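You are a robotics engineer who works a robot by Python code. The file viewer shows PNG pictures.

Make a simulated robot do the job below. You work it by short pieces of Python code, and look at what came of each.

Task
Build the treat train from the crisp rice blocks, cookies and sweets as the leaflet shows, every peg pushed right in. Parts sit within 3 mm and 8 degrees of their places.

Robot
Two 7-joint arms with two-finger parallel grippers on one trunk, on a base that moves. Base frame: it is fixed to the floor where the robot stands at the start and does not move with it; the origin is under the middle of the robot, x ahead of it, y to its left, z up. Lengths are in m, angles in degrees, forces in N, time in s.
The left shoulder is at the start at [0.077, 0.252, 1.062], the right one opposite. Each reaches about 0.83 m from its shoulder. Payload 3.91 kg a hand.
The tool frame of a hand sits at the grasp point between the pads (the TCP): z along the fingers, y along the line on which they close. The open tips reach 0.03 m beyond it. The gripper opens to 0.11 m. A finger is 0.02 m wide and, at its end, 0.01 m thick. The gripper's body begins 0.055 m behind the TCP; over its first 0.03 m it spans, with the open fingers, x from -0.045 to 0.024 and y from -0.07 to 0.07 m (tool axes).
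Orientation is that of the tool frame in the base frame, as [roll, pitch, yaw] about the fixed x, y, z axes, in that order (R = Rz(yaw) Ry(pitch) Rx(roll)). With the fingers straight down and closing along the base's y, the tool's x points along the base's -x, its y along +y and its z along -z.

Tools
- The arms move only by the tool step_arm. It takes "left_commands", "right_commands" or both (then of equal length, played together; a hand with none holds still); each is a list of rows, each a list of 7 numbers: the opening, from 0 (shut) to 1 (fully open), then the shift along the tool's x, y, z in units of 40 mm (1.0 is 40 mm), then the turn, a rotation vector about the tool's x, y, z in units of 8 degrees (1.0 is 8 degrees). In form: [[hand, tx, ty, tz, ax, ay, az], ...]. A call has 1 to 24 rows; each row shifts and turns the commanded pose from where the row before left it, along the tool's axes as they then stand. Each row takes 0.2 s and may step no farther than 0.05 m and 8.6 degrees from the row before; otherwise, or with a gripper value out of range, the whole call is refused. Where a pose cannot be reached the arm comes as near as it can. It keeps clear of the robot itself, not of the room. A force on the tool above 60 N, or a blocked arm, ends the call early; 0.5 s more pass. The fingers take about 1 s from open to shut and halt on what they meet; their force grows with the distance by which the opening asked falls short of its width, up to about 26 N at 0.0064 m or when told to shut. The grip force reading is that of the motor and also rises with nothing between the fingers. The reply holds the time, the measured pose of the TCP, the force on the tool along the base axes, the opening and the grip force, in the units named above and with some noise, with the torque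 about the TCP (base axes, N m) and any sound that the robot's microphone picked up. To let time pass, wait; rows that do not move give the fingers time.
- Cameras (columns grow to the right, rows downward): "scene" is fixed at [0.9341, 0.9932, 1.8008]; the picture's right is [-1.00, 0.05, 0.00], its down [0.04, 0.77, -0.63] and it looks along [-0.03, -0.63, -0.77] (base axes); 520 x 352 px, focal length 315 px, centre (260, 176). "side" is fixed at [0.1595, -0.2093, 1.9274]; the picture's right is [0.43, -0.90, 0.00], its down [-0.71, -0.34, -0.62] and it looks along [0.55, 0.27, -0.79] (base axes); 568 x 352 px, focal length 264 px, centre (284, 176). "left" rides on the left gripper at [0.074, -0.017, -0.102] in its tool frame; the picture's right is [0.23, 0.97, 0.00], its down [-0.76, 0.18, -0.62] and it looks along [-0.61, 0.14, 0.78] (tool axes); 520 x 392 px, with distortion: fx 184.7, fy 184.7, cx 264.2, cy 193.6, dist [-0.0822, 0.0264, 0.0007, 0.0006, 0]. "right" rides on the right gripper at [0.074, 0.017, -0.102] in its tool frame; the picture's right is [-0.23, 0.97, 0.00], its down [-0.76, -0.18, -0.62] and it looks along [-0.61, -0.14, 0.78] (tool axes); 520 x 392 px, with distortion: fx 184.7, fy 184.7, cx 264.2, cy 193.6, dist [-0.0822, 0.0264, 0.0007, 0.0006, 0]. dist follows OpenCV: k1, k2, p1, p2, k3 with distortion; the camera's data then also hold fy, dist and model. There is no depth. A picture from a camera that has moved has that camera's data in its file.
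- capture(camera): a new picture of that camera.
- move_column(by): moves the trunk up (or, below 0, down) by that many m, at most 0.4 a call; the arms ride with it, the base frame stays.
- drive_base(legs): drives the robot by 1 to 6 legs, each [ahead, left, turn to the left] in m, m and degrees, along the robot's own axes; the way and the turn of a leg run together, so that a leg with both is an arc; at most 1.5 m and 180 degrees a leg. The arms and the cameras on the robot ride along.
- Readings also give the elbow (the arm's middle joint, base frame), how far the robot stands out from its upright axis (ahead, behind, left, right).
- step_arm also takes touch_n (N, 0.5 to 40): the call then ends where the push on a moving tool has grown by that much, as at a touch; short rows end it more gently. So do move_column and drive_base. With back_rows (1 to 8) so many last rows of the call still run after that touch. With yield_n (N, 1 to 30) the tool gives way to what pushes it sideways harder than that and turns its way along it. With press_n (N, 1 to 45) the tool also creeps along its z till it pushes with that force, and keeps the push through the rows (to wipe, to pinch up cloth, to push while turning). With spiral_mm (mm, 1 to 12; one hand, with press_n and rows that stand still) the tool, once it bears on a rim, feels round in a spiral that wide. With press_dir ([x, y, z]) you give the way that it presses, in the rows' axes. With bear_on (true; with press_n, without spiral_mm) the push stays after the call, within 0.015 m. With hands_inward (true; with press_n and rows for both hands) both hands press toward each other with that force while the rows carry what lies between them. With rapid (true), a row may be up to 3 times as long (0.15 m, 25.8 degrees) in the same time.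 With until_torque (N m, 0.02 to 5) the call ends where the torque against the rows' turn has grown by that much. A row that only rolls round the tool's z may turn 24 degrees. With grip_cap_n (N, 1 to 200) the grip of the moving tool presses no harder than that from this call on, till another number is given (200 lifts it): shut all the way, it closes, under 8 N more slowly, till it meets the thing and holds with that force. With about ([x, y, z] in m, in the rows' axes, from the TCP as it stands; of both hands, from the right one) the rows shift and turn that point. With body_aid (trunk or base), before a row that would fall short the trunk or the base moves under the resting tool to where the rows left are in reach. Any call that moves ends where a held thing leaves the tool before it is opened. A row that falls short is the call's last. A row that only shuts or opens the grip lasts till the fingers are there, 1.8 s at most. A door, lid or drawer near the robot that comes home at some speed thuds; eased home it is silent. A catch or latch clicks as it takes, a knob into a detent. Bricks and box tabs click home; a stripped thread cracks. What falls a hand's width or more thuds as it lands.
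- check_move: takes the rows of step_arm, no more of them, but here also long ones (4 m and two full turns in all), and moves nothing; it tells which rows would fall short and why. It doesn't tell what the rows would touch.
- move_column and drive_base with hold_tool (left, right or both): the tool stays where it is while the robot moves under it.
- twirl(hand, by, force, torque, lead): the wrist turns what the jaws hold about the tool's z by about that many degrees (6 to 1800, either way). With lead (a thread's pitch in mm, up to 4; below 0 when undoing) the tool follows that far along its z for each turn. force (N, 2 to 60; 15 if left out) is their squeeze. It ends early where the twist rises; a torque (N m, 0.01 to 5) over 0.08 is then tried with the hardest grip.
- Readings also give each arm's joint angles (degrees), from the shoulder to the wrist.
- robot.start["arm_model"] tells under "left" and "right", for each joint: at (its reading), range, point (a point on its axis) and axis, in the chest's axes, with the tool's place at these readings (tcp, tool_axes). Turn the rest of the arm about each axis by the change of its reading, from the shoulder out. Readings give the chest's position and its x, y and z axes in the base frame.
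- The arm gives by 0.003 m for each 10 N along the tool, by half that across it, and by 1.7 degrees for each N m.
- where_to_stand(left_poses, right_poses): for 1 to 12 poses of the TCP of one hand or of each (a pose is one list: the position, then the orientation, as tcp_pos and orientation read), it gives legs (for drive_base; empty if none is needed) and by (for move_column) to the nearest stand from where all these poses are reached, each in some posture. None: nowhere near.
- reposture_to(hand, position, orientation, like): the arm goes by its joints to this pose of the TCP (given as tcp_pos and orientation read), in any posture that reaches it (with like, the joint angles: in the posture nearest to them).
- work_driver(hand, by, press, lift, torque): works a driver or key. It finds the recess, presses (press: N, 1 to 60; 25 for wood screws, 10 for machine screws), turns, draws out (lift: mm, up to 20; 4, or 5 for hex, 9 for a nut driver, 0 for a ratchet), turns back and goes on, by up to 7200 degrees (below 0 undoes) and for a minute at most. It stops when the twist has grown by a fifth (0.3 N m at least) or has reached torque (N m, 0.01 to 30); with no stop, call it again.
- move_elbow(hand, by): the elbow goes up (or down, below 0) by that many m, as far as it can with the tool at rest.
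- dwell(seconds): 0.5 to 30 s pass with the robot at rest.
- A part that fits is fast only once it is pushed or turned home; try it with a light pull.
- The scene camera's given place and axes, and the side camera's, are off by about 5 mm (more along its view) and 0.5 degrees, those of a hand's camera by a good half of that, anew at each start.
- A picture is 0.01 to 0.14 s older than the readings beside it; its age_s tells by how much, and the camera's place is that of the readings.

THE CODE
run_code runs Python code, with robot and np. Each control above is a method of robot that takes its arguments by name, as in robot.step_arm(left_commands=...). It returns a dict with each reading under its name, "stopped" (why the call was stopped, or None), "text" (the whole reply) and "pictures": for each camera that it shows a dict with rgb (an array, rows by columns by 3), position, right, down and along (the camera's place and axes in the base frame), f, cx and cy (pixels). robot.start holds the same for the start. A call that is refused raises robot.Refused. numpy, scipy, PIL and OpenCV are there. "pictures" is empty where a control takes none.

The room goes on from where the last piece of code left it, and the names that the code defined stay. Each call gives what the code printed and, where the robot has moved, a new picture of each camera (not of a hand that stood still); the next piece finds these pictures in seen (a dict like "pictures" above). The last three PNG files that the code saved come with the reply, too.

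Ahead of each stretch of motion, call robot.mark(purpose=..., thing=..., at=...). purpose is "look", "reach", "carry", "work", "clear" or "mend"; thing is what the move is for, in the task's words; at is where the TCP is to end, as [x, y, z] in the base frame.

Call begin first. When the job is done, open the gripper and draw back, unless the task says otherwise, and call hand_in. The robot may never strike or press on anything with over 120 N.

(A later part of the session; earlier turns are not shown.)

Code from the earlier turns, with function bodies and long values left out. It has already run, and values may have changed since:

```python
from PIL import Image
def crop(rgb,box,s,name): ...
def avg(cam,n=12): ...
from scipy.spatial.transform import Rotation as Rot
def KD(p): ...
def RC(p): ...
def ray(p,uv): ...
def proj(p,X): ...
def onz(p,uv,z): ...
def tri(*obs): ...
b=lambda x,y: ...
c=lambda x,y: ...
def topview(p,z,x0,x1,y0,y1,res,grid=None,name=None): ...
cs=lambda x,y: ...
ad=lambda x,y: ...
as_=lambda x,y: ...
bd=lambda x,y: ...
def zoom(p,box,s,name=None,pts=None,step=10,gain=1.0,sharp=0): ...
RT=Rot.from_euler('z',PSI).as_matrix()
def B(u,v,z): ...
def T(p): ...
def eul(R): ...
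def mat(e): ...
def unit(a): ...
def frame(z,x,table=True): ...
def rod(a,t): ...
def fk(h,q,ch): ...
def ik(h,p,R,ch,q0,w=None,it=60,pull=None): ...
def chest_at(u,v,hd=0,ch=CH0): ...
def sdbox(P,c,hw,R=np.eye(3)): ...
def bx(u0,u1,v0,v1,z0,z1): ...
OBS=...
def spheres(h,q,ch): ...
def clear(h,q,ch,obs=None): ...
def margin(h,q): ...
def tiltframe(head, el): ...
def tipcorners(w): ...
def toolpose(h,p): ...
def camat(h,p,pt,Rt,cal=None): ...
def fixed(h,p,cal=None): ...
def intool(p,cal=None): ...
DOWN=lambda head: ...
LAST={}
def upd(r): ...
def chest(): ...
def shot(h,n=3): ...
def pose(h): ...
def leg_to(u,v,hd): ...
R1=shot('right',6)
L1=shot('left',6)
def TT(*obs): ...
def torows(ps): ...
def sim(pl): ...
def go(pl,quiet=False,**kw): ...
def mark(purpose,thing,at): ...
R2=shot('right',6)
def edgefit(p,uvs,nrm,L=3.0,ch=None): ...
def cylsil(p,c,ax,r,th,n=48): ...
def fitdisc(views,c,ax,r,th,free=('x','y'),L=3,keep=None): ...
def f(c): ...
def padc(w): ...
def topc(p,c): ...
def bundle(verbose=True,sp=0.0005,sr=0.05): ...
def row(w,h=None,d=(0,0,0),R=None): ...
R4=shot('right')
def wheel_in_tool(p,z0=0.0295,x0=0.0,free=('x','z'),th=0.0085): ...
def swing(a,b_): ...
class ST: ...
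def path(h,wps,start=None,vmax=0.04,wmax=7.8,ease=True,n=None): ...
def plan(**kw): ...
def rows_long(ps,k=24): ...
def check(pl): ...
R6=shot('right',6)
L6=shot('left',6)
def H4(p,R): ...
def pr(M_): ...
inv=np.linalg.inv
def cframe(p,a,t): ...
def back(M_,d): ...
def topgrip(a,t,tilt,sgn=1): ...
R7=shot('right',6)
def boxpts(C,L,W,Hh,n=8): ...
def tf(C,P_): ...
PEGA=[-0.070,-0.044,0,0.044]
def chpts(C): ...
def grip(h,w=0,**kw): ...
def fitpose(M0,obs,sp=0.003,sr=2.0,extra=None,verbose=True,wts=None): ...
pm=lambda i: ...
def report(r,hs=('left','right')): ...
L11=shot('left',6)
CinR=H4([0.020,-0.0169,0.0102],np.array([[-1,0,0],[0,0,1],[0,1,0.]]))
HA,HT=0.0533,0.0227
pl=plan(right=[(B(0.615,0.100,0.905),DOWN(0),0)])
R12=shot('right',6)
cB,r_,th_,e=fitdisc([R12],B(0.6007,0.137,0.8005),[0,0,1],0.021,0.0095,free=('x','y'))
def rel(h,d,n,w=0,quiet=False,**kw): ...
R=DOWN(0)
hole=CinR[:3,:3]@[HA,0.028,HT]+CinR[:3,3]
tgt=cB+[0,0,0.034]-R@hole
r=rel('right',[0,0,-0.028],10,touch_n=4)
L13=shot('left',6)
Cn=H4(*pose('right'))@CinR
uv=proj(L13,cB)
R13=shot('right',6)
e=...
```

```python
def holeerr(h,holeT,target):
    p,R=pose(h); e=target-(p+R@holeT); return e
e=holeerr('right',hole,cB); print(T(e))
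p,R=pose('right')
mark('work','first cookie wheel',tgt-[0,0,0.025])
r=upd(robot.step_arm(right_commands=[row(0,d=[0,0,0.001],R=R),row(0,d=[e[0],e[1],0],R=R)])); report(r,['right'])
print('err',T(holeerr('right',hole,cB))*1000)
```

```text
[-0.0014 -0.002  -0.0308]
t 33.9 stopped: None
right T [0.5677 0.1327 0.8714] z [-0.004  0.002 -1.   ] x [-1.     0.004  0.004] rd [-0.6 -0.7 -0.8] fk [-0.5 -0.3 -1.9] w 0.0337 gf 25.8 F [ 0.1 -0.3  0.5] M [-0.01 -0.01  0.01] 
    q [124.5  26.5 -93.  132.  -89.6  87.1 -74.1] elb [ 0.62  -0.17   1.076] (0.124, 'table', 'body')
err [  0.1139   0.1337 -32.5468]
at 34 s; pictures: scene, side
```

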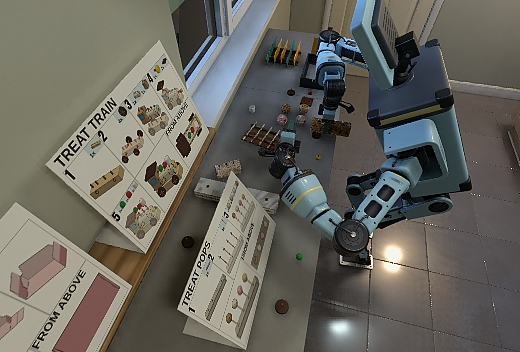

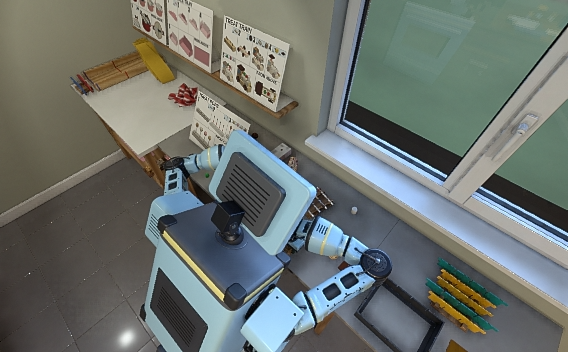

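```python
r=rel('right',[0,0,-0.007],3)
print('err',T(holeerr('right',hole,cB))*1000)
L14=shot('left',6); print(T(fitdisc([L14],cB,[0,0,1],0.021,0.0095,free=('x','y'))[0]))
```

```text
t 34.9 stopped: None
right T [0.5684 0.1332 0.8625] z [-0.004  0.003 -1.   ] x [-1.     0.006  0.004] rd [-1.1 -1.4 -1. ] fk [-0.7 -0.9 -0.5] w 0.0337 gf 25.7 F [-0.4  0.6 -0.1] M [ 0.02 -0.01  0.01] 
    q [123.7  26.5 -93.8 131.9 -90.9  86.7 -74.1] elb [ 0.622 -0.17   1.07 ] (0.117, 'table', 'body')
err [ -0.5883  -0.3113 -23.6664]
[0.6008 0.1352 0.8005]
at 35 s; pictures: scene, right, side
```

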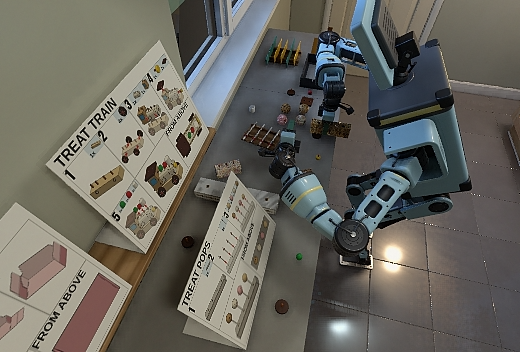

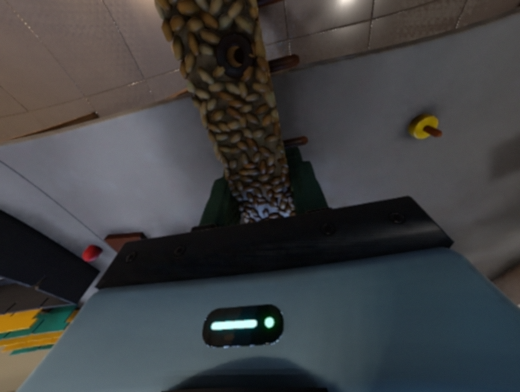

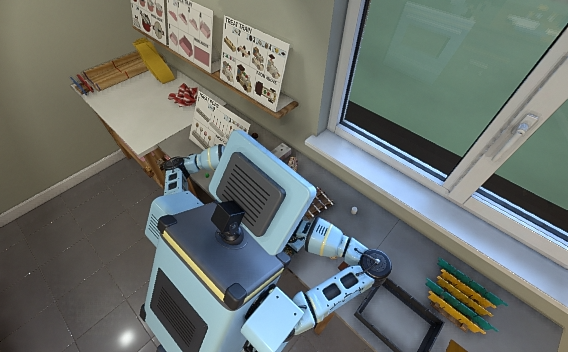

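```python
def press(h,n,k=3,w=0,**kw):
    r=upd(robot.step_arm(**{h+'_commands':[row(w)]*k},press_n=n,**kw)); report(r,[h]); return r
r=press('right',10)
R15=shot('right',4);L15=shot('left',6)
uv=proj(L15,cB); Cn=H4(*pose('right'))@CinR
a=zoom(L15,(uv[0]-30,uv[1]-30,uv[0]+50,uv[1]+62),10,gain=1.5,sharp=1,pts=proj(L15,chpts(Cn)))
b_=zoom(R15,(140,0,330,230),4,gain=1.6,sharp=1,pts=proj(intool(R15),chpts(CinR)))
Image.fromarray(np.hstack([np.array(a)[:920],np.array(b_)[:920]])).save('a.png')
```

```text
t 36.0 stopped: None
right T [0.5676 0.1322 0.8524] z [-0.005  0.001 -1.   ] x [-1.     0.002  0.005] rd [ 0.1 -0.5  0.9] fk [-0.4  0.5 -0.2] w 0.0337 gf 25.7 F [ 0.4 -0.7 -0.5] M [-0.04 -0.05  0.02] 
    q [122.6  26.4 -94.8 131.9 -92.7  86.2 -74. ] elb [ 0.62  -0.172  1.065] (0.107, 'table', 'body')
at 36 s; pictures: scene, right, side, a.png
```

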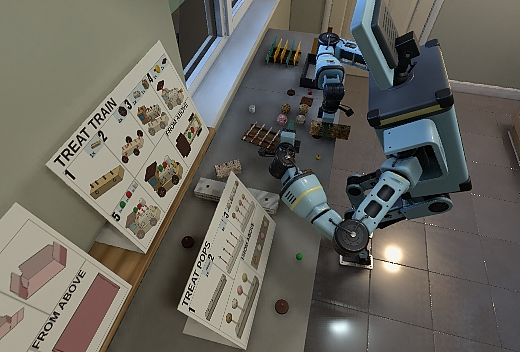

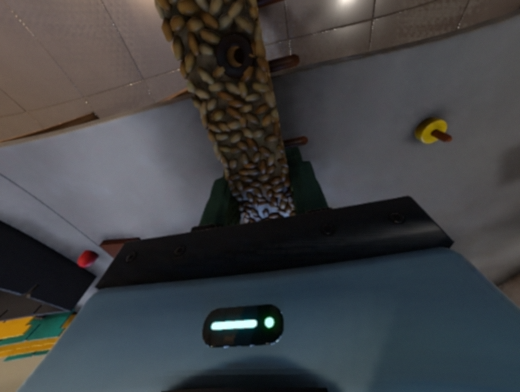

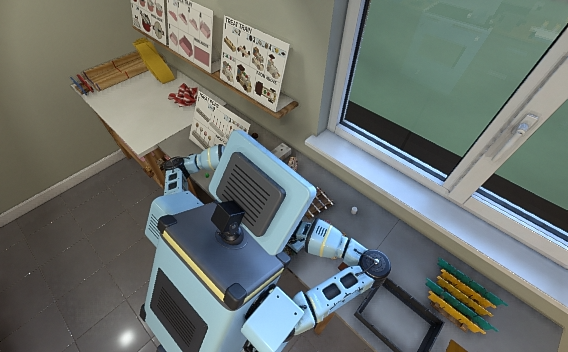

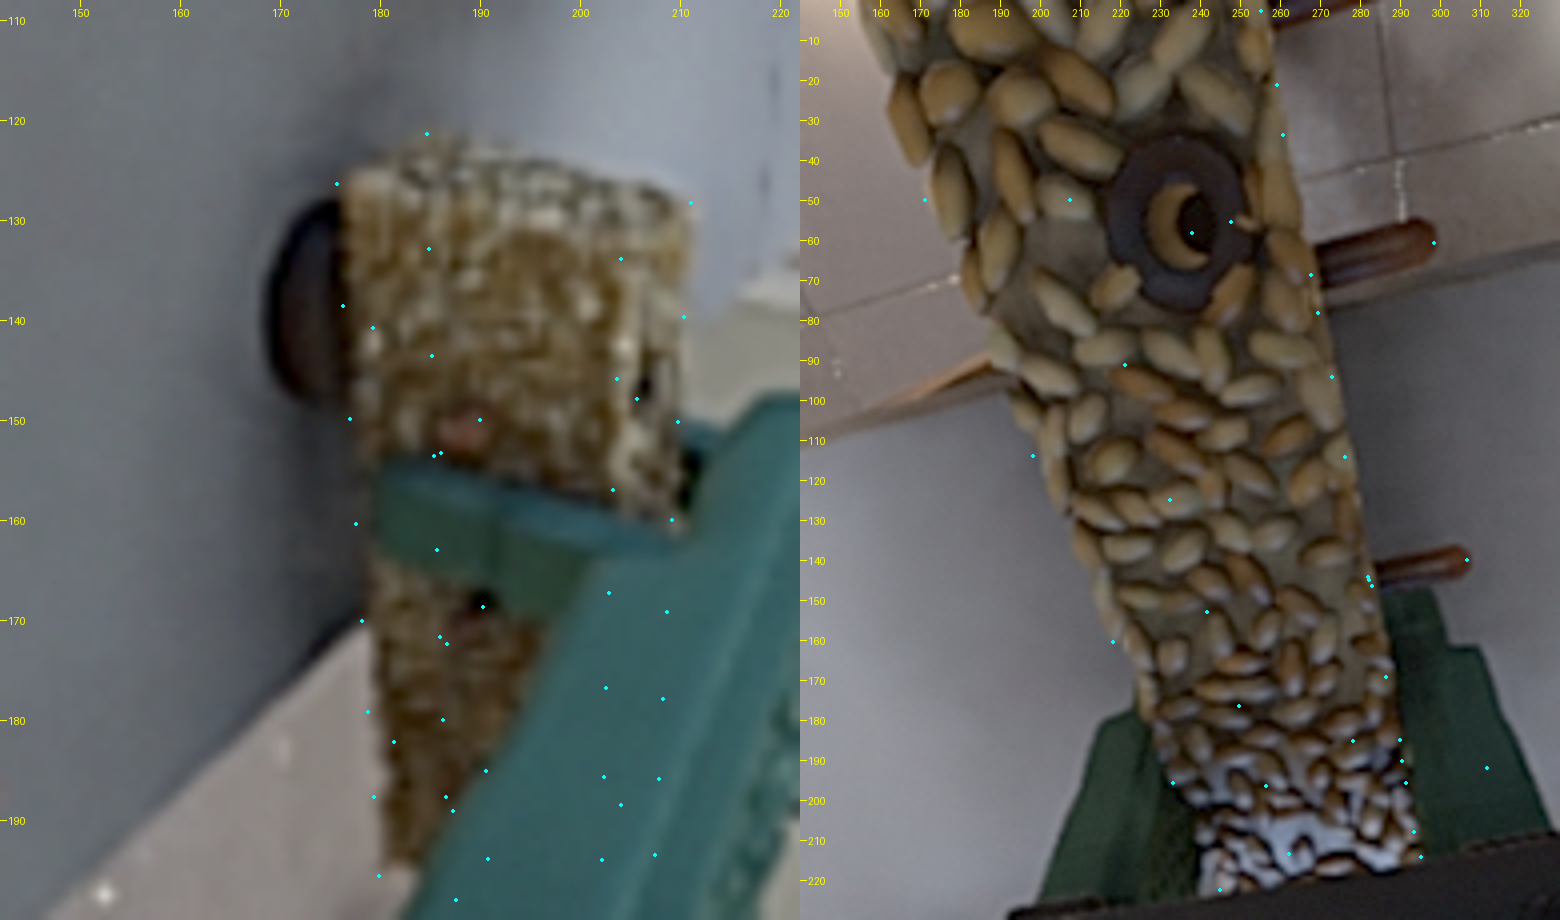

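```python
r=press('right',12,k=9); print(r['text'])
```

```text
t 38.0 stopped: None
right T [0.5668 0.1326 0.8496] z [ 0.007  0.    -1.   ] x [-1.     0.004 -0.007] rd [ 0.8  0.9 -0.5] fk [ 0.1 -0.7 -1.4] w 0.0337 gf 25.7 F [-0.4 -1.3 12.9] M [-0.04 -0.28 -0.01] 
    q [122.2  26.3 -95.3 132.  -94.1  86.1 -73.5] elb [ 0.624 -0.17   1.063] (0.103, 'table', 'body')
clock: 38.0
left_tcp_pos: [0.7725, 0.1482, 0.9996]
left_orientation: [98.4, 0.0, -15.9]
left_ft_force: [-0.6, -0.3, 0.0]
left_mean force: [0.03, 0.07, 0.07]
left_torque: [0.0, 0.01, 0.01]
left_gripper_width: 0.056
left_finger_force: 0.1
left_joint angles: [87.3, 62.4, -53.2, 113.0, -33.4, 49.1, 22.0]
left_elbow: [0.6495, 0.5772, 0.9773]
right_tcp_pos: [0.5822, -0.0311, 0.8491]
right_orientation: [179.9, 0.6, 163.4]
right_ft_force: [-0.7, -1.1, 12.9]
right_mean force: [-0.56, -0.75, 9.66]
right_torque: [-0.12, -0.26, -0.01]
right_gripper_width: 0.0337
right_finger_force: 25.7
right_joint angles: [122.2, 26.3, -95.3, 132.0, -94.1, 86.1, -73.5]
right_elbow: [0.5515, -0.3382, 1.0633]
right joints allow a turn about the tool's z of: [250.0, -90.0]
trunk travel left (down, up): [-0.327, 0.187]
robot x, y, heading: [0.2783, 0.1271, -16.0]
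stands out: [0.568, 0.312, 0.614, 0.435]
chest position: [0.3351, 0.1106, 1.0742]
chest axes: [[0.814, -0.2345, -0.5314], [0.2769, 0.9609, 0.0], [0.5106, -0.1472, 0.8471]]
at 38 s; pictures: scene, right, side
```

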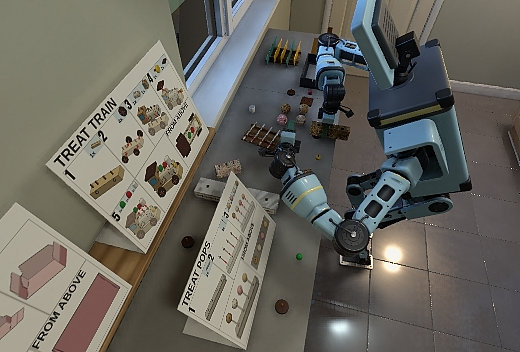

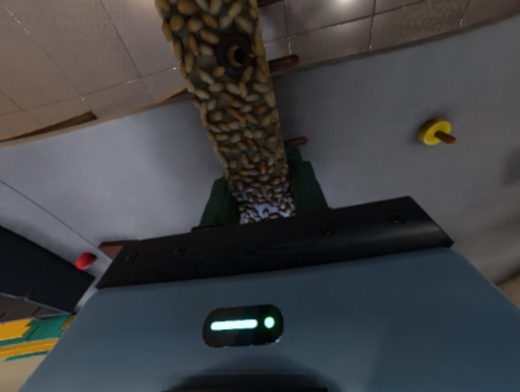

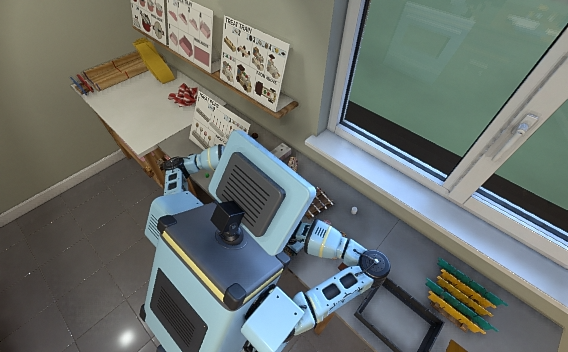

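```python
r=press('right',24,k=7); print(r.get('right_mean force'))
R15=shot('right',4);L15=shot('left',6)
Cn=H4(*pose('right'))@CinR
a=zoom(L15,(uv[0]-30,uv[1]-30,uv[0]+50,uv[1]+62),10,gain=1.5,sharp=1,pts=proj(L15,chpts(Cn)))
b_=zoom(R15,(140,0,330,230),4,gain=1.6,sharp=1,pts=proj(intool(R15),chpts(CinR)))
Image.fromarray(np.hstack([np.array(a)[:920],np.array(b_)[:920]])).save('a.png')
```

```text
t 39.6 stopped: None
right T [0.5667 0.1328 0.847 ] z [ 0.015  0.007 -1.   ] x [-1.     0.005 -0.015] rd [0.8 0.3 0.8] fk [-1.  -0.8 -0.2] w 0.0337 gf 26.3 F [-2.1 -1.  23.9] M [ 0.01 -0.48 -0.01] 
    q [121.9  26.4 -95.4 132.3 -94.7  86.  -73.4] elb [ 0.624 -0.171  1.062] (0.101, 'table', 'body')
[-2.42, -0.77, 21.59]
at 40 s; pictures: scene, side, a.png
```

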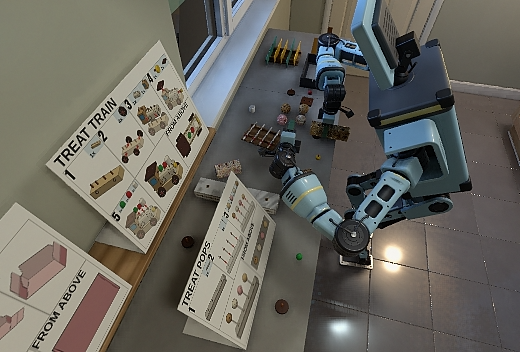

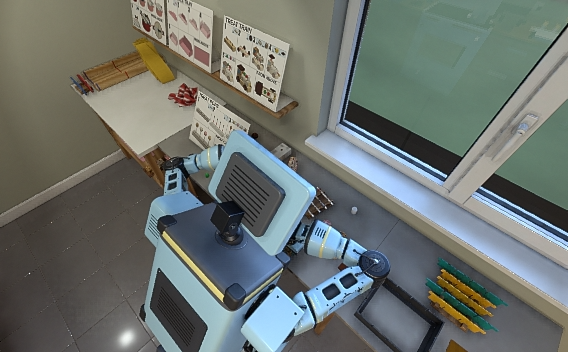

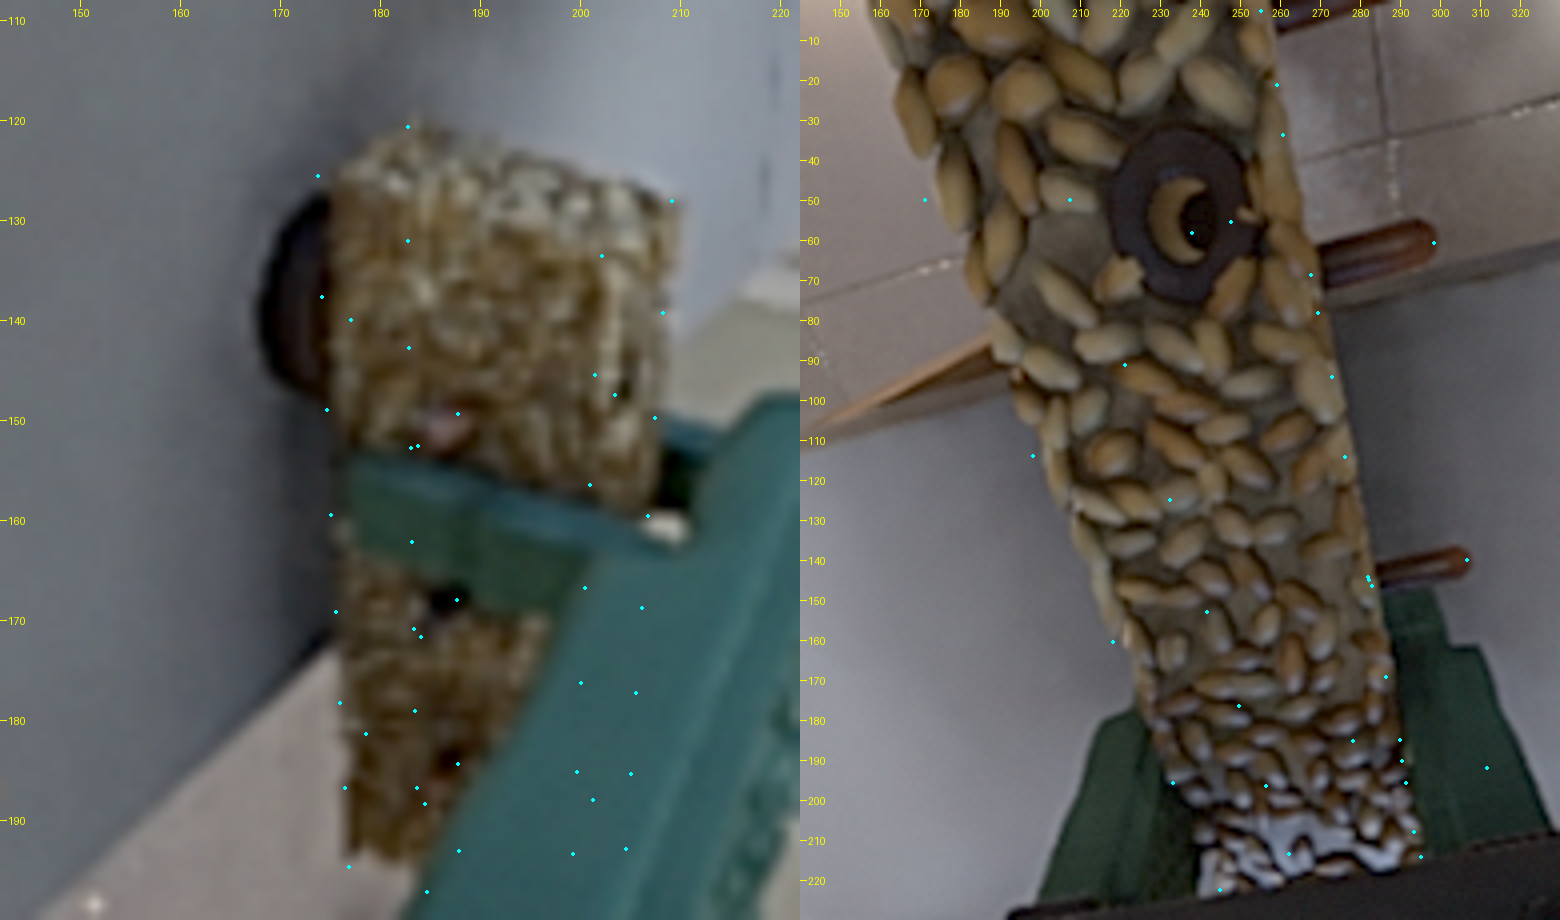

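```python
p,R=pose('right')
mark('carry','chassis',p+[0,0,0.05])
r=rel('right',[0,0,0.05],4)
R16=shot('right',4);L16=shot('left',6)
Cn=H4(*pose('right'))@CinR
wc=tf(Cn,[[HA,0.028,HT]])[0]; uv=proj(L16,wc)
a=zoom(L16,(uv[0]-30,uv[1]-30,uv[0]+50,uv[1]+62),10,gain=1.5,sharp=1,pts=np.vstack([cylsil(L16,wc,Cn[:3,1],0.021,0.0095,16)[0]]))
b_=zoom(R16,(140,0,330,230),4,gain=1.6,sharp=1,pts=proj(intool(R16),chpts(CinR)))
Image.fromarray(np.hstack([np.array(a)[:920],np.array(b_)[:920]])).save('a.png')
```

```text
t 40.9 stopped: None
right T [0.5678 0.1332 0.8885] z [-0.001  0.002 -1.   ] x [-1.     0.001  0.001] rd [ 0.2 -0.3 -0.7] fk [ 0.2 -1.1 -0.4] w 0.0337 gf 26.0 F [ 0.3  0.3 -0.6] M [ 0.02 -0.02  0.01] 
    q [125.5  26.6 -90.3 131.9 -87.   88.8 -74.3] elb [ 0.622 -0.17   1.083] (0.143, 'table', 'body')
at 41 s; pictures: scene, right, side, a.png
```

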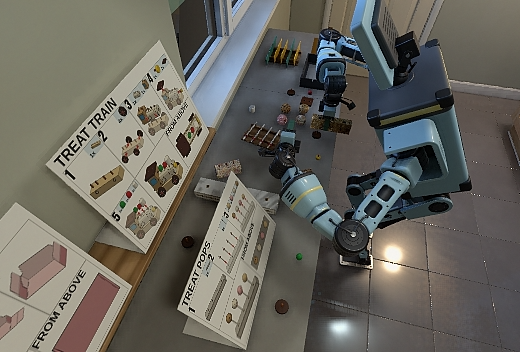

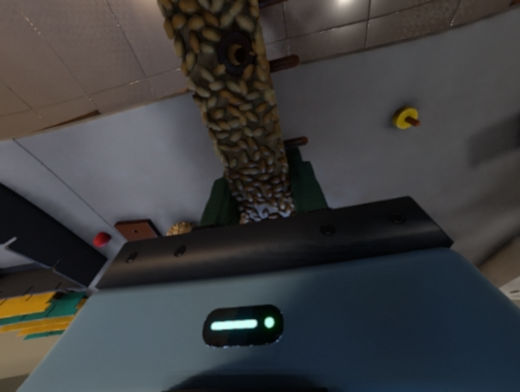

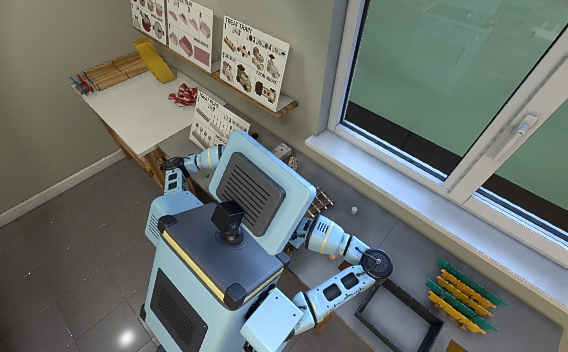

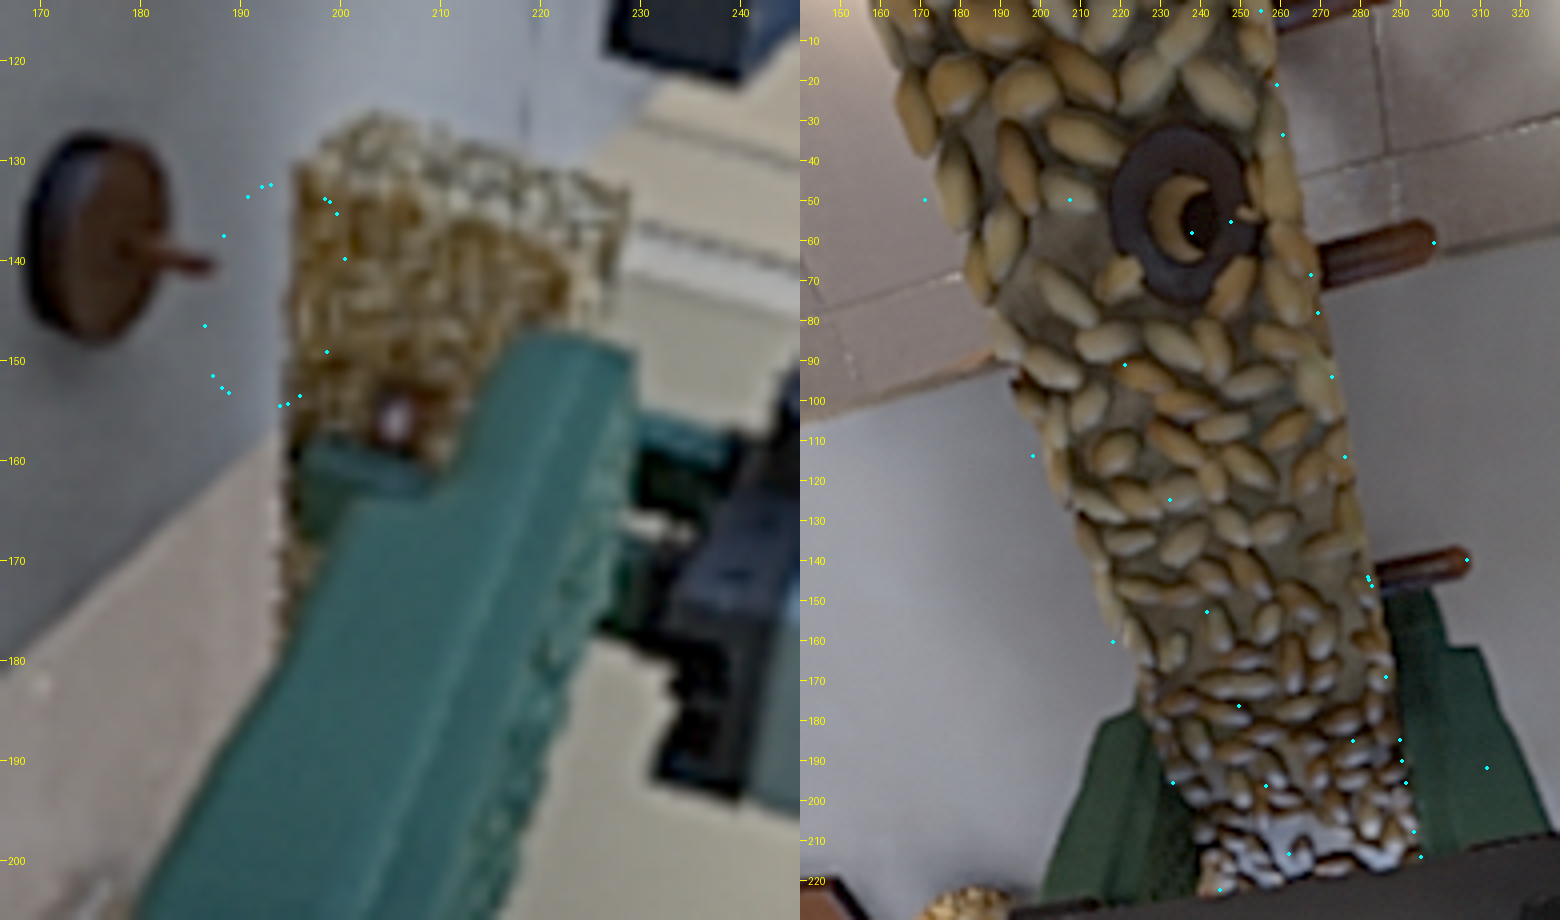

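```python
cA,_,thA,e=fitdisc([R2],B(0.767,-0.150,0.80),[0,0,1],0.021,0.010,free=('x','y','r','th'),L=3); print(T(cA),_,thA,e)
cB2,r_,th_,e=fitdisc([L16],B(0.602,0.1355,0.80),[0,0,1],0.021,0.010,free=('x','y','r','th')); print(T(cB2),r_,th_,e)
c6,r_,th_,e=fitdisc([R6],B(0.601,0.137,0.80),[0,0,1],0.021,0.010,free=('x','y','r','th')); print(T(c6),r_,th_,e)
c4,r_,th_,e=fitdisc([R4],B(0.5838,-0.11,0.80),[0,0,1],0.021,0.010,free=('x','y','r','th')); print(T(c4),r_,th_,e)
ims=[]
for p,c in((R2,cA),(L16,cB2),(R6,c6),(R4,c4)):
    uv=proj(p,c+[0,0,0.012]); k=32 if p is R2 or p is R4 else 16
    a=np.linspace(0,2*np.pi,25); ring=c+np.stack([0.021*np.cos(a),0.021*np.sin(a),0.010+0*a],1)
    ims.append(np.array(zoom(p,(int(uv[0])-k,int(uv[1])-k,int(uv[0])+k,int(uv[1])+k),320/k,gain=1.7,sharp=1,pts=proj(p,np.vstack([ring,[c+[0,0,z] for z in(0.01,0.02,0.025,0.03,0.035)]])))))
Image.fromarray(np.vstack([np.hstack(ims[:2]),np.hstack(ims[2:])])).save('a.png')
```

```text
[ 0.7681 -0.1514  0.8   ] 0.020759348434448422 0.009940933769691193 0.16119699655016376
[0.6006 0.1342 0.8   ] 0.02067366134371242 0.009539552021394962 0.08512575387828122
[0.6019 0.1378 0.8   ] 0.021039941429621945 0.008268208160396105 0.09732476460790587
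[ 0.5839 -0.1102  0.8   ] 0.021193280412211996 0.009145807054751386 0.11323034193716303
at 41 s; pictures: a.png
```

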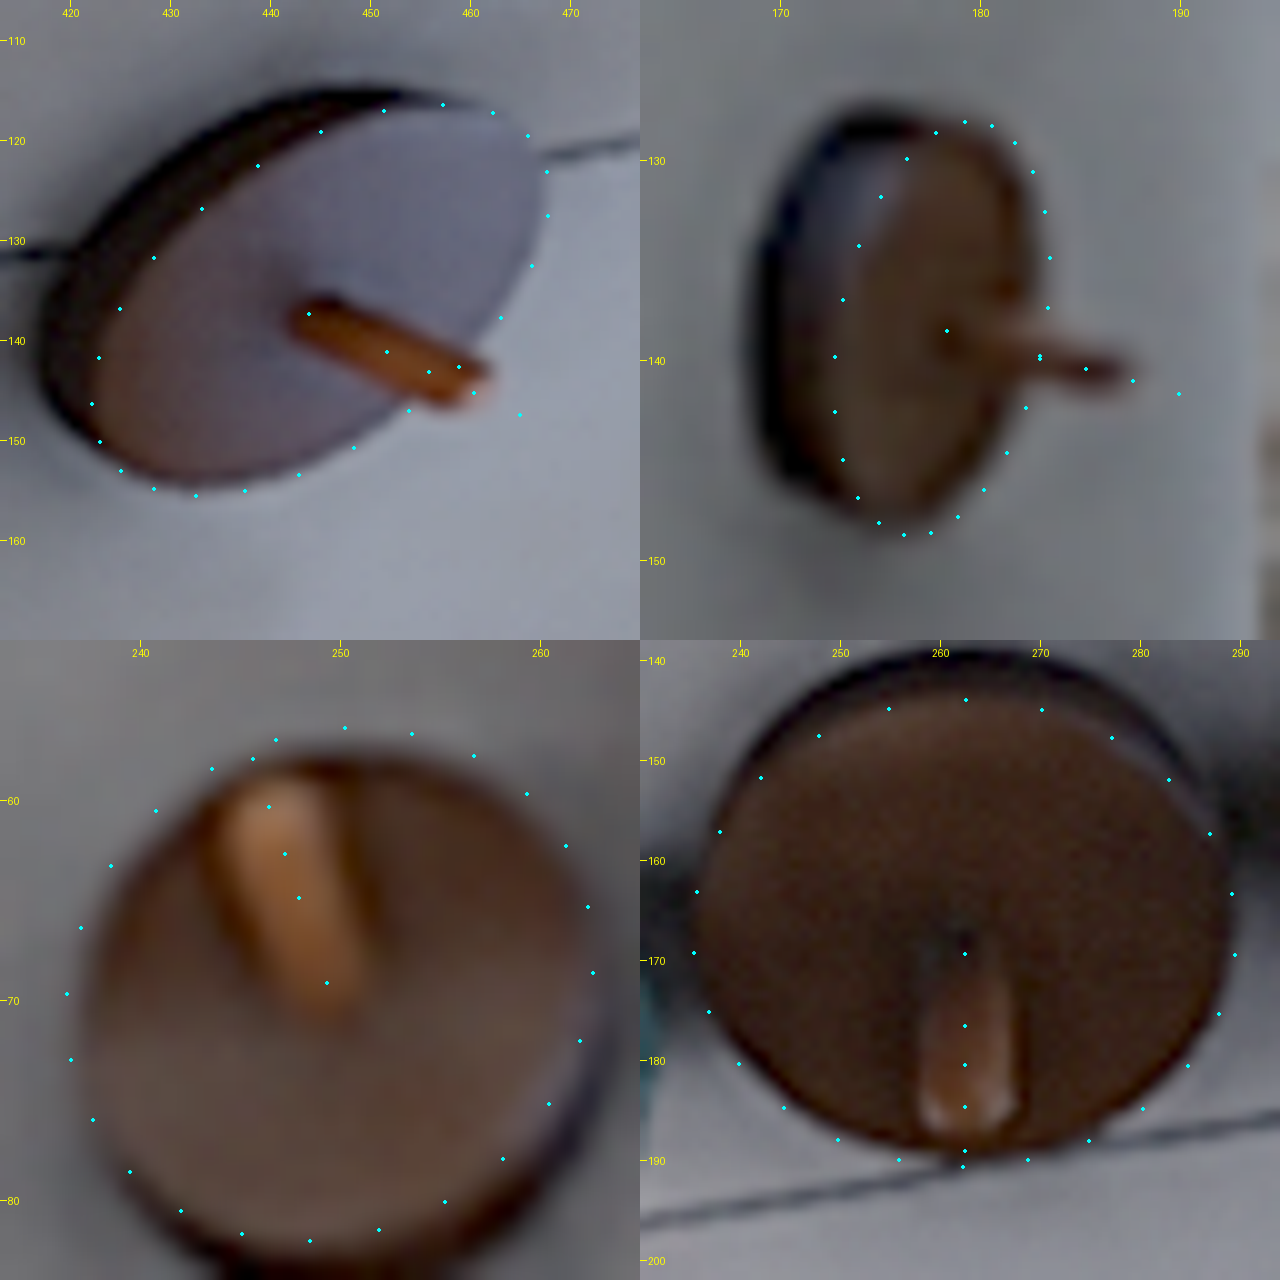

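```python
def topT(p,z,u0,u1,v0,v1,res,grid=0.05,name=None,gain=1.3):
    q=dict(p); q['position']=T(p['position']); q['right'],q['down'],q['along']=T(p['right']),T(p['down']),T(p['along'])
    q['rgb']=(255*(p['rgb']/255.)**(1/gain)).astype(np.uint8)
    return topview(q,z,u0,u1,v0,v1,res,grid,name)
for p in(L1,L6,R1,R6,R7): p.update(fixed(p['h'],p))
topT(L6,0.815,0.5,1.05,-0.15,0.55,0.0006,name='a.png')
topT(R1,0.815,0.5,1.05,-0.35,0.55,0.0007,name='b.png')
topT(L1,0.815,0.5,1.08,0.05,0.95,0.0007,name='c.png')
```

```text
at 41 s; pictures: a.png, b.png, c.png
```

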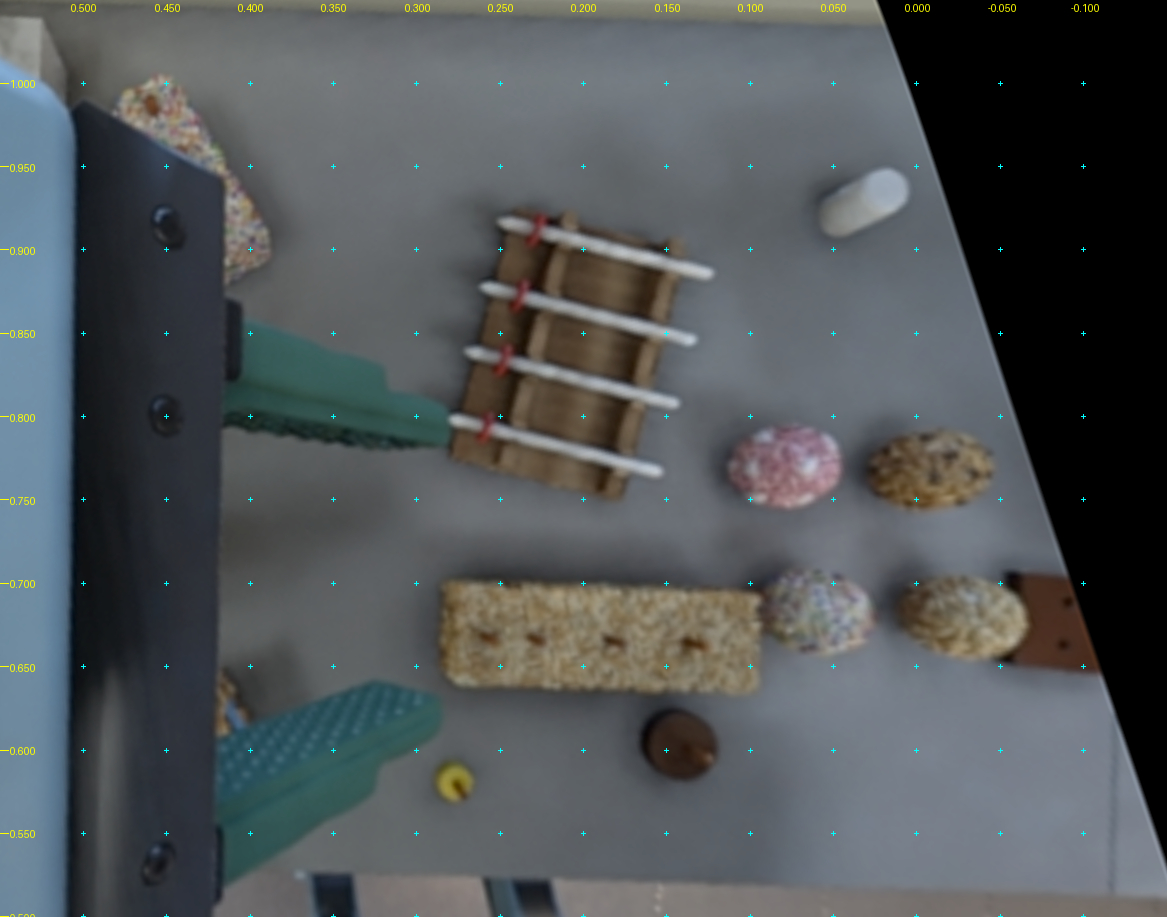

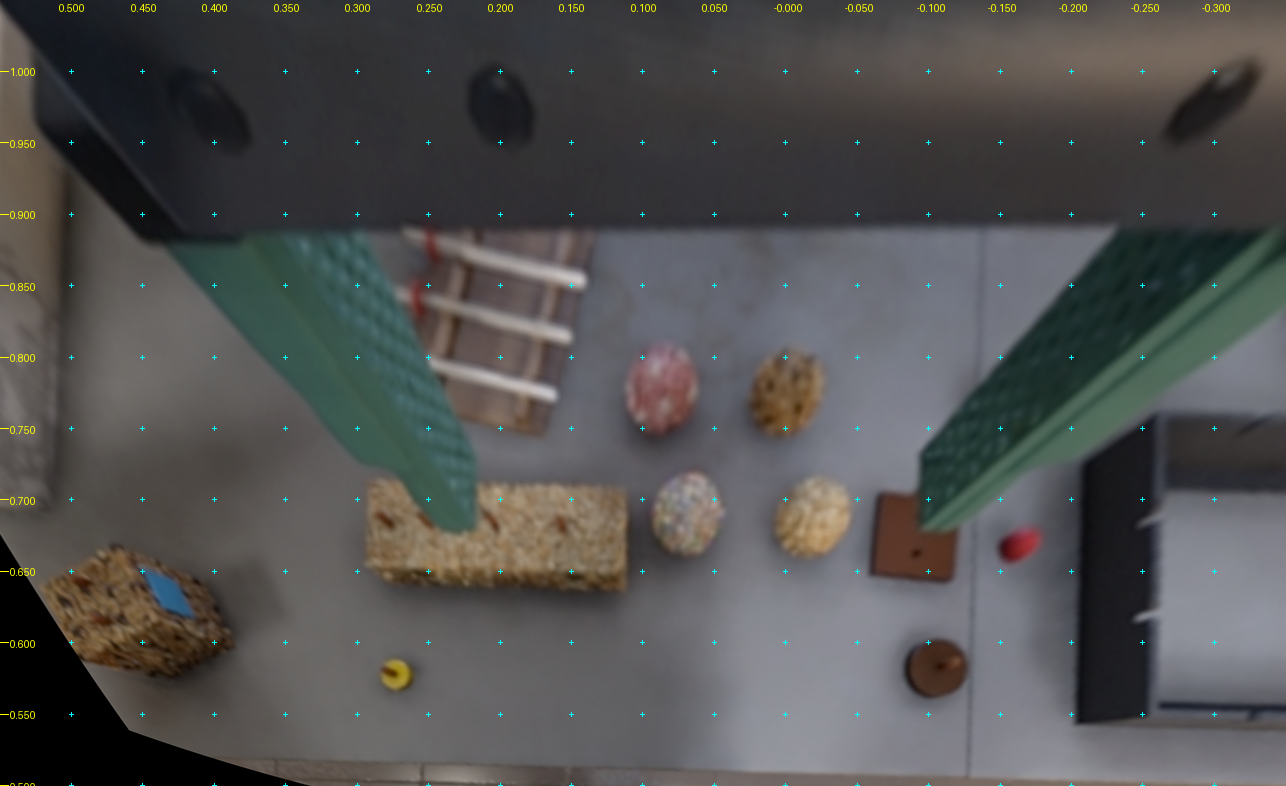

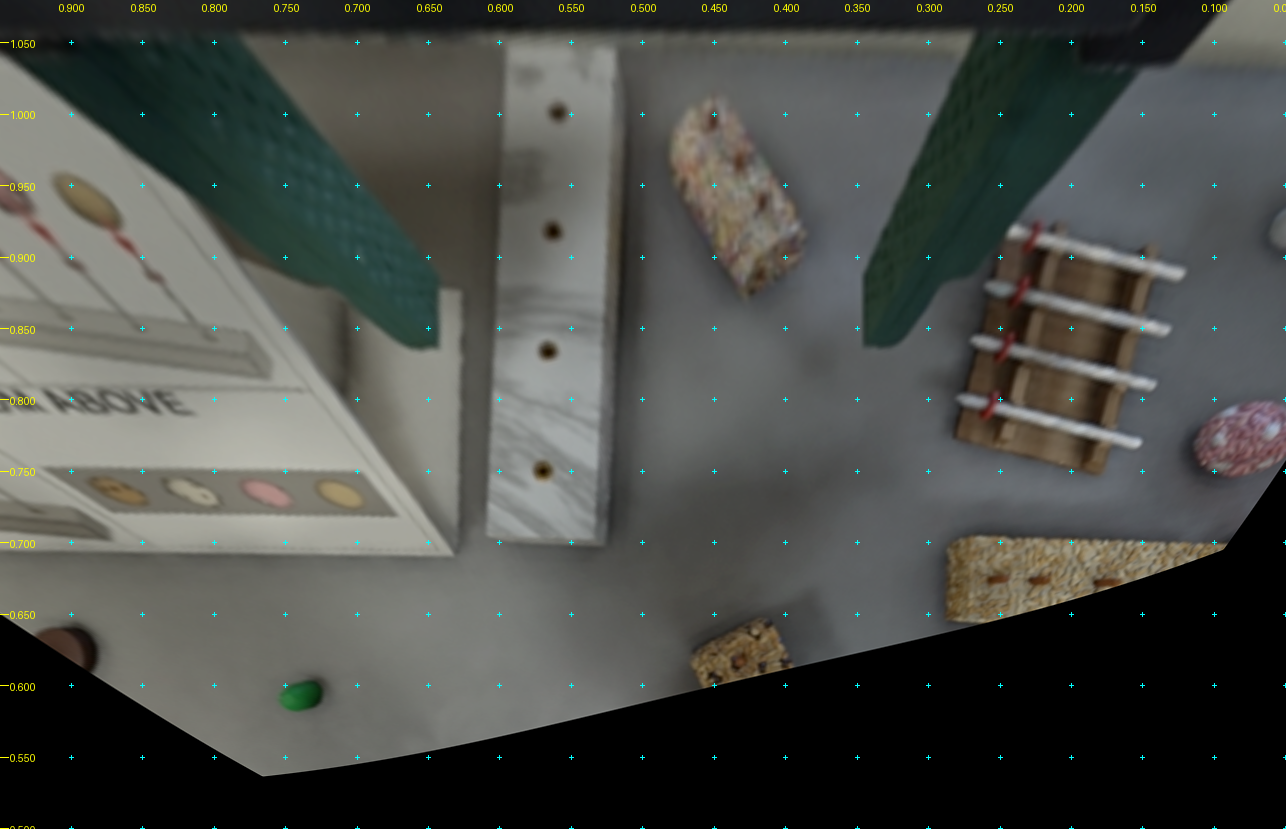

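```python
def Rz(a): return Rot.from_euler('z',a,degrees=True).as_matrix()
ITEMS={'rack':(np.array([0.836,0.203,0.812]),np.array([0.08,0.066,0.014]),Rz(-13.5)),'cab':(np.array([0.608,0.428,0.836]),np.array([0.029,0.029,0.038]),Rz(25)),
'roof':bx(0.648,0.705,-0.125,-0.062,0.8,0.81),'frame':bx(0.545,0.76,-0.5,-0.205,0.8,0.86),'bar':bx(0.70,1.03,0.528,0.605,0.8,0.84),'boiler':(np.array([0.933,0.432,0.83]),np.array([0.055,0.024,0.03]),Rz(28)),
'lamp':bx(0.569,0.589,0.267,0.287,0.8,0.833),'red':bx(0.66,0.68,-0.177,-0.157,0.8,0.825),'marsh':bx(0.912,0.936,0.025,0.05,0.8,0.83),'green':bx(0.585,0.605,0.725,0.745,0.8,0.825),'wA':bx(0.747,0.789,-0.172,-0.13,0.8,0.83),'leaflet':OBS['leaflet']}
BALLS=np.array([[0.686,0.066,0.824],[0.684,-0.018,0.824],[0.772,0.085,0.824],[0.770,-0.002,0.824]])
def itemclear(Pb,skip=()):
    Pt=Pb@RT; best=(9,'')
    for k,o in ITEMS.items():
        if k not in skip: best=min(best,(round(float(sdbox(Pt,*o).min()),4),k))
    return min(best,(round(float(np.linalg.norm(Pt[:,None]-BALLS[None],axis=2).min()-0.024),4),'ball'))
def grid(xs,ys,zs): return np.array(np.meshgrid(xs,ys,zs,indexing='ij')).reshape(3,-1).T
def handpts(w):
    g=w/2+0.0016
    F=[[x,s*(g+t),z] for x in(-0.01,0.01) for s in(-1,1) for t,z in((0,0.03),(0.01,0.03),(0.0175,0.005),(0.022,-0.025),(0.026,-0.05))]
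    return np.vstack([F,grid([-0.045,-0.022,0,0.024],np.linspace(-0.07,0.07,7),[-0.055,-0.085,-0.115]),grid([0.055,0.095],[-0.035,0,0.035],[-0.1,-0.125]),grid([-0.05,0,0.05],[-0.05,0,0.05],[-0.15,-0.2])])
def wheelpts(a,w): an=np.linspace(0,2*np.pi,12,endpoint=False); return np.vstack([np.stack([a+0.021*np.cos(an),0*an+ww,HT+0.021*np.sin(an)],1) for ww in(w,np.sign(w)*(abs(w)+0.009))])
CHP=np.vstack([grid(np.linspace(-0.085,0.085,9),[-0.028,0,0.028],[0,0.034]),[[a,0,0.051] for a in PEGA]])
def tiltposes(Cflat,CinH,sw,ths,side=-1):
    """roll about the wheels' rim on the table; sw=+1/-1: the wheels are on the chassis' +w/-w side; side=-1: toward the bottom"""
    piv=np.array([0,sw*0.038,HT+side*0.021]); pv=tf(Cflat,[piv])[0]; out=[]
    axis=unit(np.cross([0,0,1],Cflat[:3,2]*side))
    for th in ths:
        Rr=Rot.from_rotvec(axis*np.radians(th)).as_matrix(); C=H4(pv,Rr)@H4(-pv,np.eye(3))@Cflat; Th=C@inv(CinH)
        low=min(tf(Th,handpts(0.034))[:,2].min(),tf(C,CHP)[:,2].min())
        up=max(0,0.8035-low); C=C.copy(); C[2,3]+=up; out.append((C,C@inv(CinH),up))
    return out
def flatC(mid,head,sw):
    a=np.array([np.cos(np.radians(head)),np.sin(np.radians(head)),0]); w=np.array([0,0,-sw*1.]); t=np.cross(a,w)
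    R=RT@np.stack([a,w,t],1); return H4(B(mid[0],mid[1],0.80)-R@[0,sw*0.038,HT],R)
def score(mid,head,CinH,sw,side,h,skip=()):
    C0_=flatC(mid,head,sw); best=(9,''); wp=np.vstack([CHP,wheelpts(HA,sw*0.029),wheelpts(-HA,sw*0.029)]); hp=handpts(0.034)
    wt=tf(C0_,wp[len(CHP):])@RT
    if wt[:,0].min()<0.53: return (-1,'edge'),None
    for C,Th,up in tiltposes(C0_,CinH,sw,[0,20,40,55,65],side): best=min(best,itemclear(np.vstack([tf(C,wp),tf(Th,hp)]),skip))
    wr=T(tf(Th,[[0,0,-0.19]])[0]); return best,wr
out=[]
for side in(-1,1):
  for head in range(-180,180,15):
    a=np.array([np.cos(np.radians(head)),np.sin(np.radians(head))])
    for s_ in(1,-1):
        mid=np.array([0.601,0.137])+s_*HA*a; sc_,wr=score(mid,head,CinR,1,side,'right')
        if sc_[0]>0.004: out.append((sc_,side,head,s_,wr.round(2)))
print('B in place'); [print(o) for o in sorted(out,key=lambda o:-o[0][0])[:14]]
out=[]
for head in range(-60,31,15):
    for u in np.arange(0.58,0.85,0.02):
        for v in np.arange(0.1,0.5,0.02):
            sc_,wr=score((u,v),head,CinR,1,-1,'right')
            if sc_[0]>0.008: out.append((sc_,head,round(u,2),round(v,2),wr.round(2)))
print('free'); [print(o) for o in sorted(out,key=lambda o:-o[0][0])[:20]]
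```

```text
B in place
((0.0498, 'ball'), -1, -105, 1, array([0.36, 0.13, 0.92]))
((0.0377, 'ball'), 1, 75, -1, array([0.37, 0.16, 0.92]))
((0.0345, 'ball'), -1, -90, 1, array([0.37, 0.06, 0.92]))
((0.0307, 'ball'), 1, 90, -1, array([0.38, 0.1 , 0.92]))
((0.0157, 'lamp'), -1, -135, -1, array([0.46, 0.32, 0.92]))
((0.0157, 'ball'), 1, 105, -1, array([0.39, 0.05, 0.92]))
((0.0147, 'ball'), -1, -75, 1, array([0.4 , 0.01, 0.92]))
((0.0055, 'lamp'), 1, 60, 1, array([0.44, 0.31, 0.92]))
free
((0.0375, 'ball'), -60, np.float64(0.58), np.float64(0.1), array([ 0.39, -0.03,  0.92]))
((0.0332, 'ball'), -60, np.float64(0.58), np.float64(0.12), array([ 0.39, -0.01,  0.92]))
((0.0326, 'lamp'), -60, np.float64(0.58), np.float64(0.16), array([0.39, 0.03, 0.92]))
((0.0318, 'ball'), -60, np.float64(0.58), np.float64(0.14), array([0.39, 0.01, 0.92]))
((0.0225, 'ball'), -30, np.float64(0.6), np.float64(0.18), array([ 0.5 , -0.03,  0.92]))
((0.0208, 'ball'), -60, np.float64(0.6), np.float64(0.16), array([0.41, 0.03, 0.92]))
((0.0189, 'ball'), -60, np.float64(0.6), np.float64(0.1), array([ 0.41, -0.03,  0.92]))
((0.0186, 'ball'), -45, np.float64(0.6), np.float64(0.16), array([ 0.45, -0.02,  0.92]))
((0.0185, 'bar'), -45, np.float64(0.8), np.float64(0.44), array([0.65, 0.26, 0.92]))
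((0.0183, 'lamp'), -45, np.float64(0.62), np.float64(0.18), array([0.47, 0.  , 0.92]))
((0.0182, 'lamp'), -45, np.float64(0.6), np.float64(0.18), array([0.45, 0.  , 0.92]))
((0.0179, 'lamp'), -30, np.float64(0.6), np.float64(0.2), array([ 0.5 , -0.01,  0.92]))
((0.0178, 'cab'), -45, np.float64(0.78), np.float64(0.42), array([0.63, 0.24, 0.92]))
((0.017, 'rack'), -45, np.float64(0.8), np.float64(0.42), array([0.65, 0.24, 0.92]))
((0.0157, 'bar'), 30, np.float64(0.74), np.float64(0.46), array([0.87, 0.27, 0.92]))
((0.0153, 'ball'), -60, np.float64(0.64), np.float64(0.18), array([0.45, 0.05, 0.92]))
((0.0151, 'ball'), -60, np.float64(0.6), np.float64(0.12), array([ 0.41, -0.01,  0.92]))
((0.0149, 'cab'), -45, np.float64(0.78), np.float64(0.44), array([0.63, 0.26, 0.92]))
((0.0136, 'ball'), -30, np.float64(0.6), np.float64(0.16), array([ 0.5 , -0.05,  0.92]))
((0.0132, 'lamp'), -60, np.float64(0.58), np.float64(0.18), array([0.39, 0.05, 0.92]))
at 41 s; pictures: none, as the robot has not moved
```

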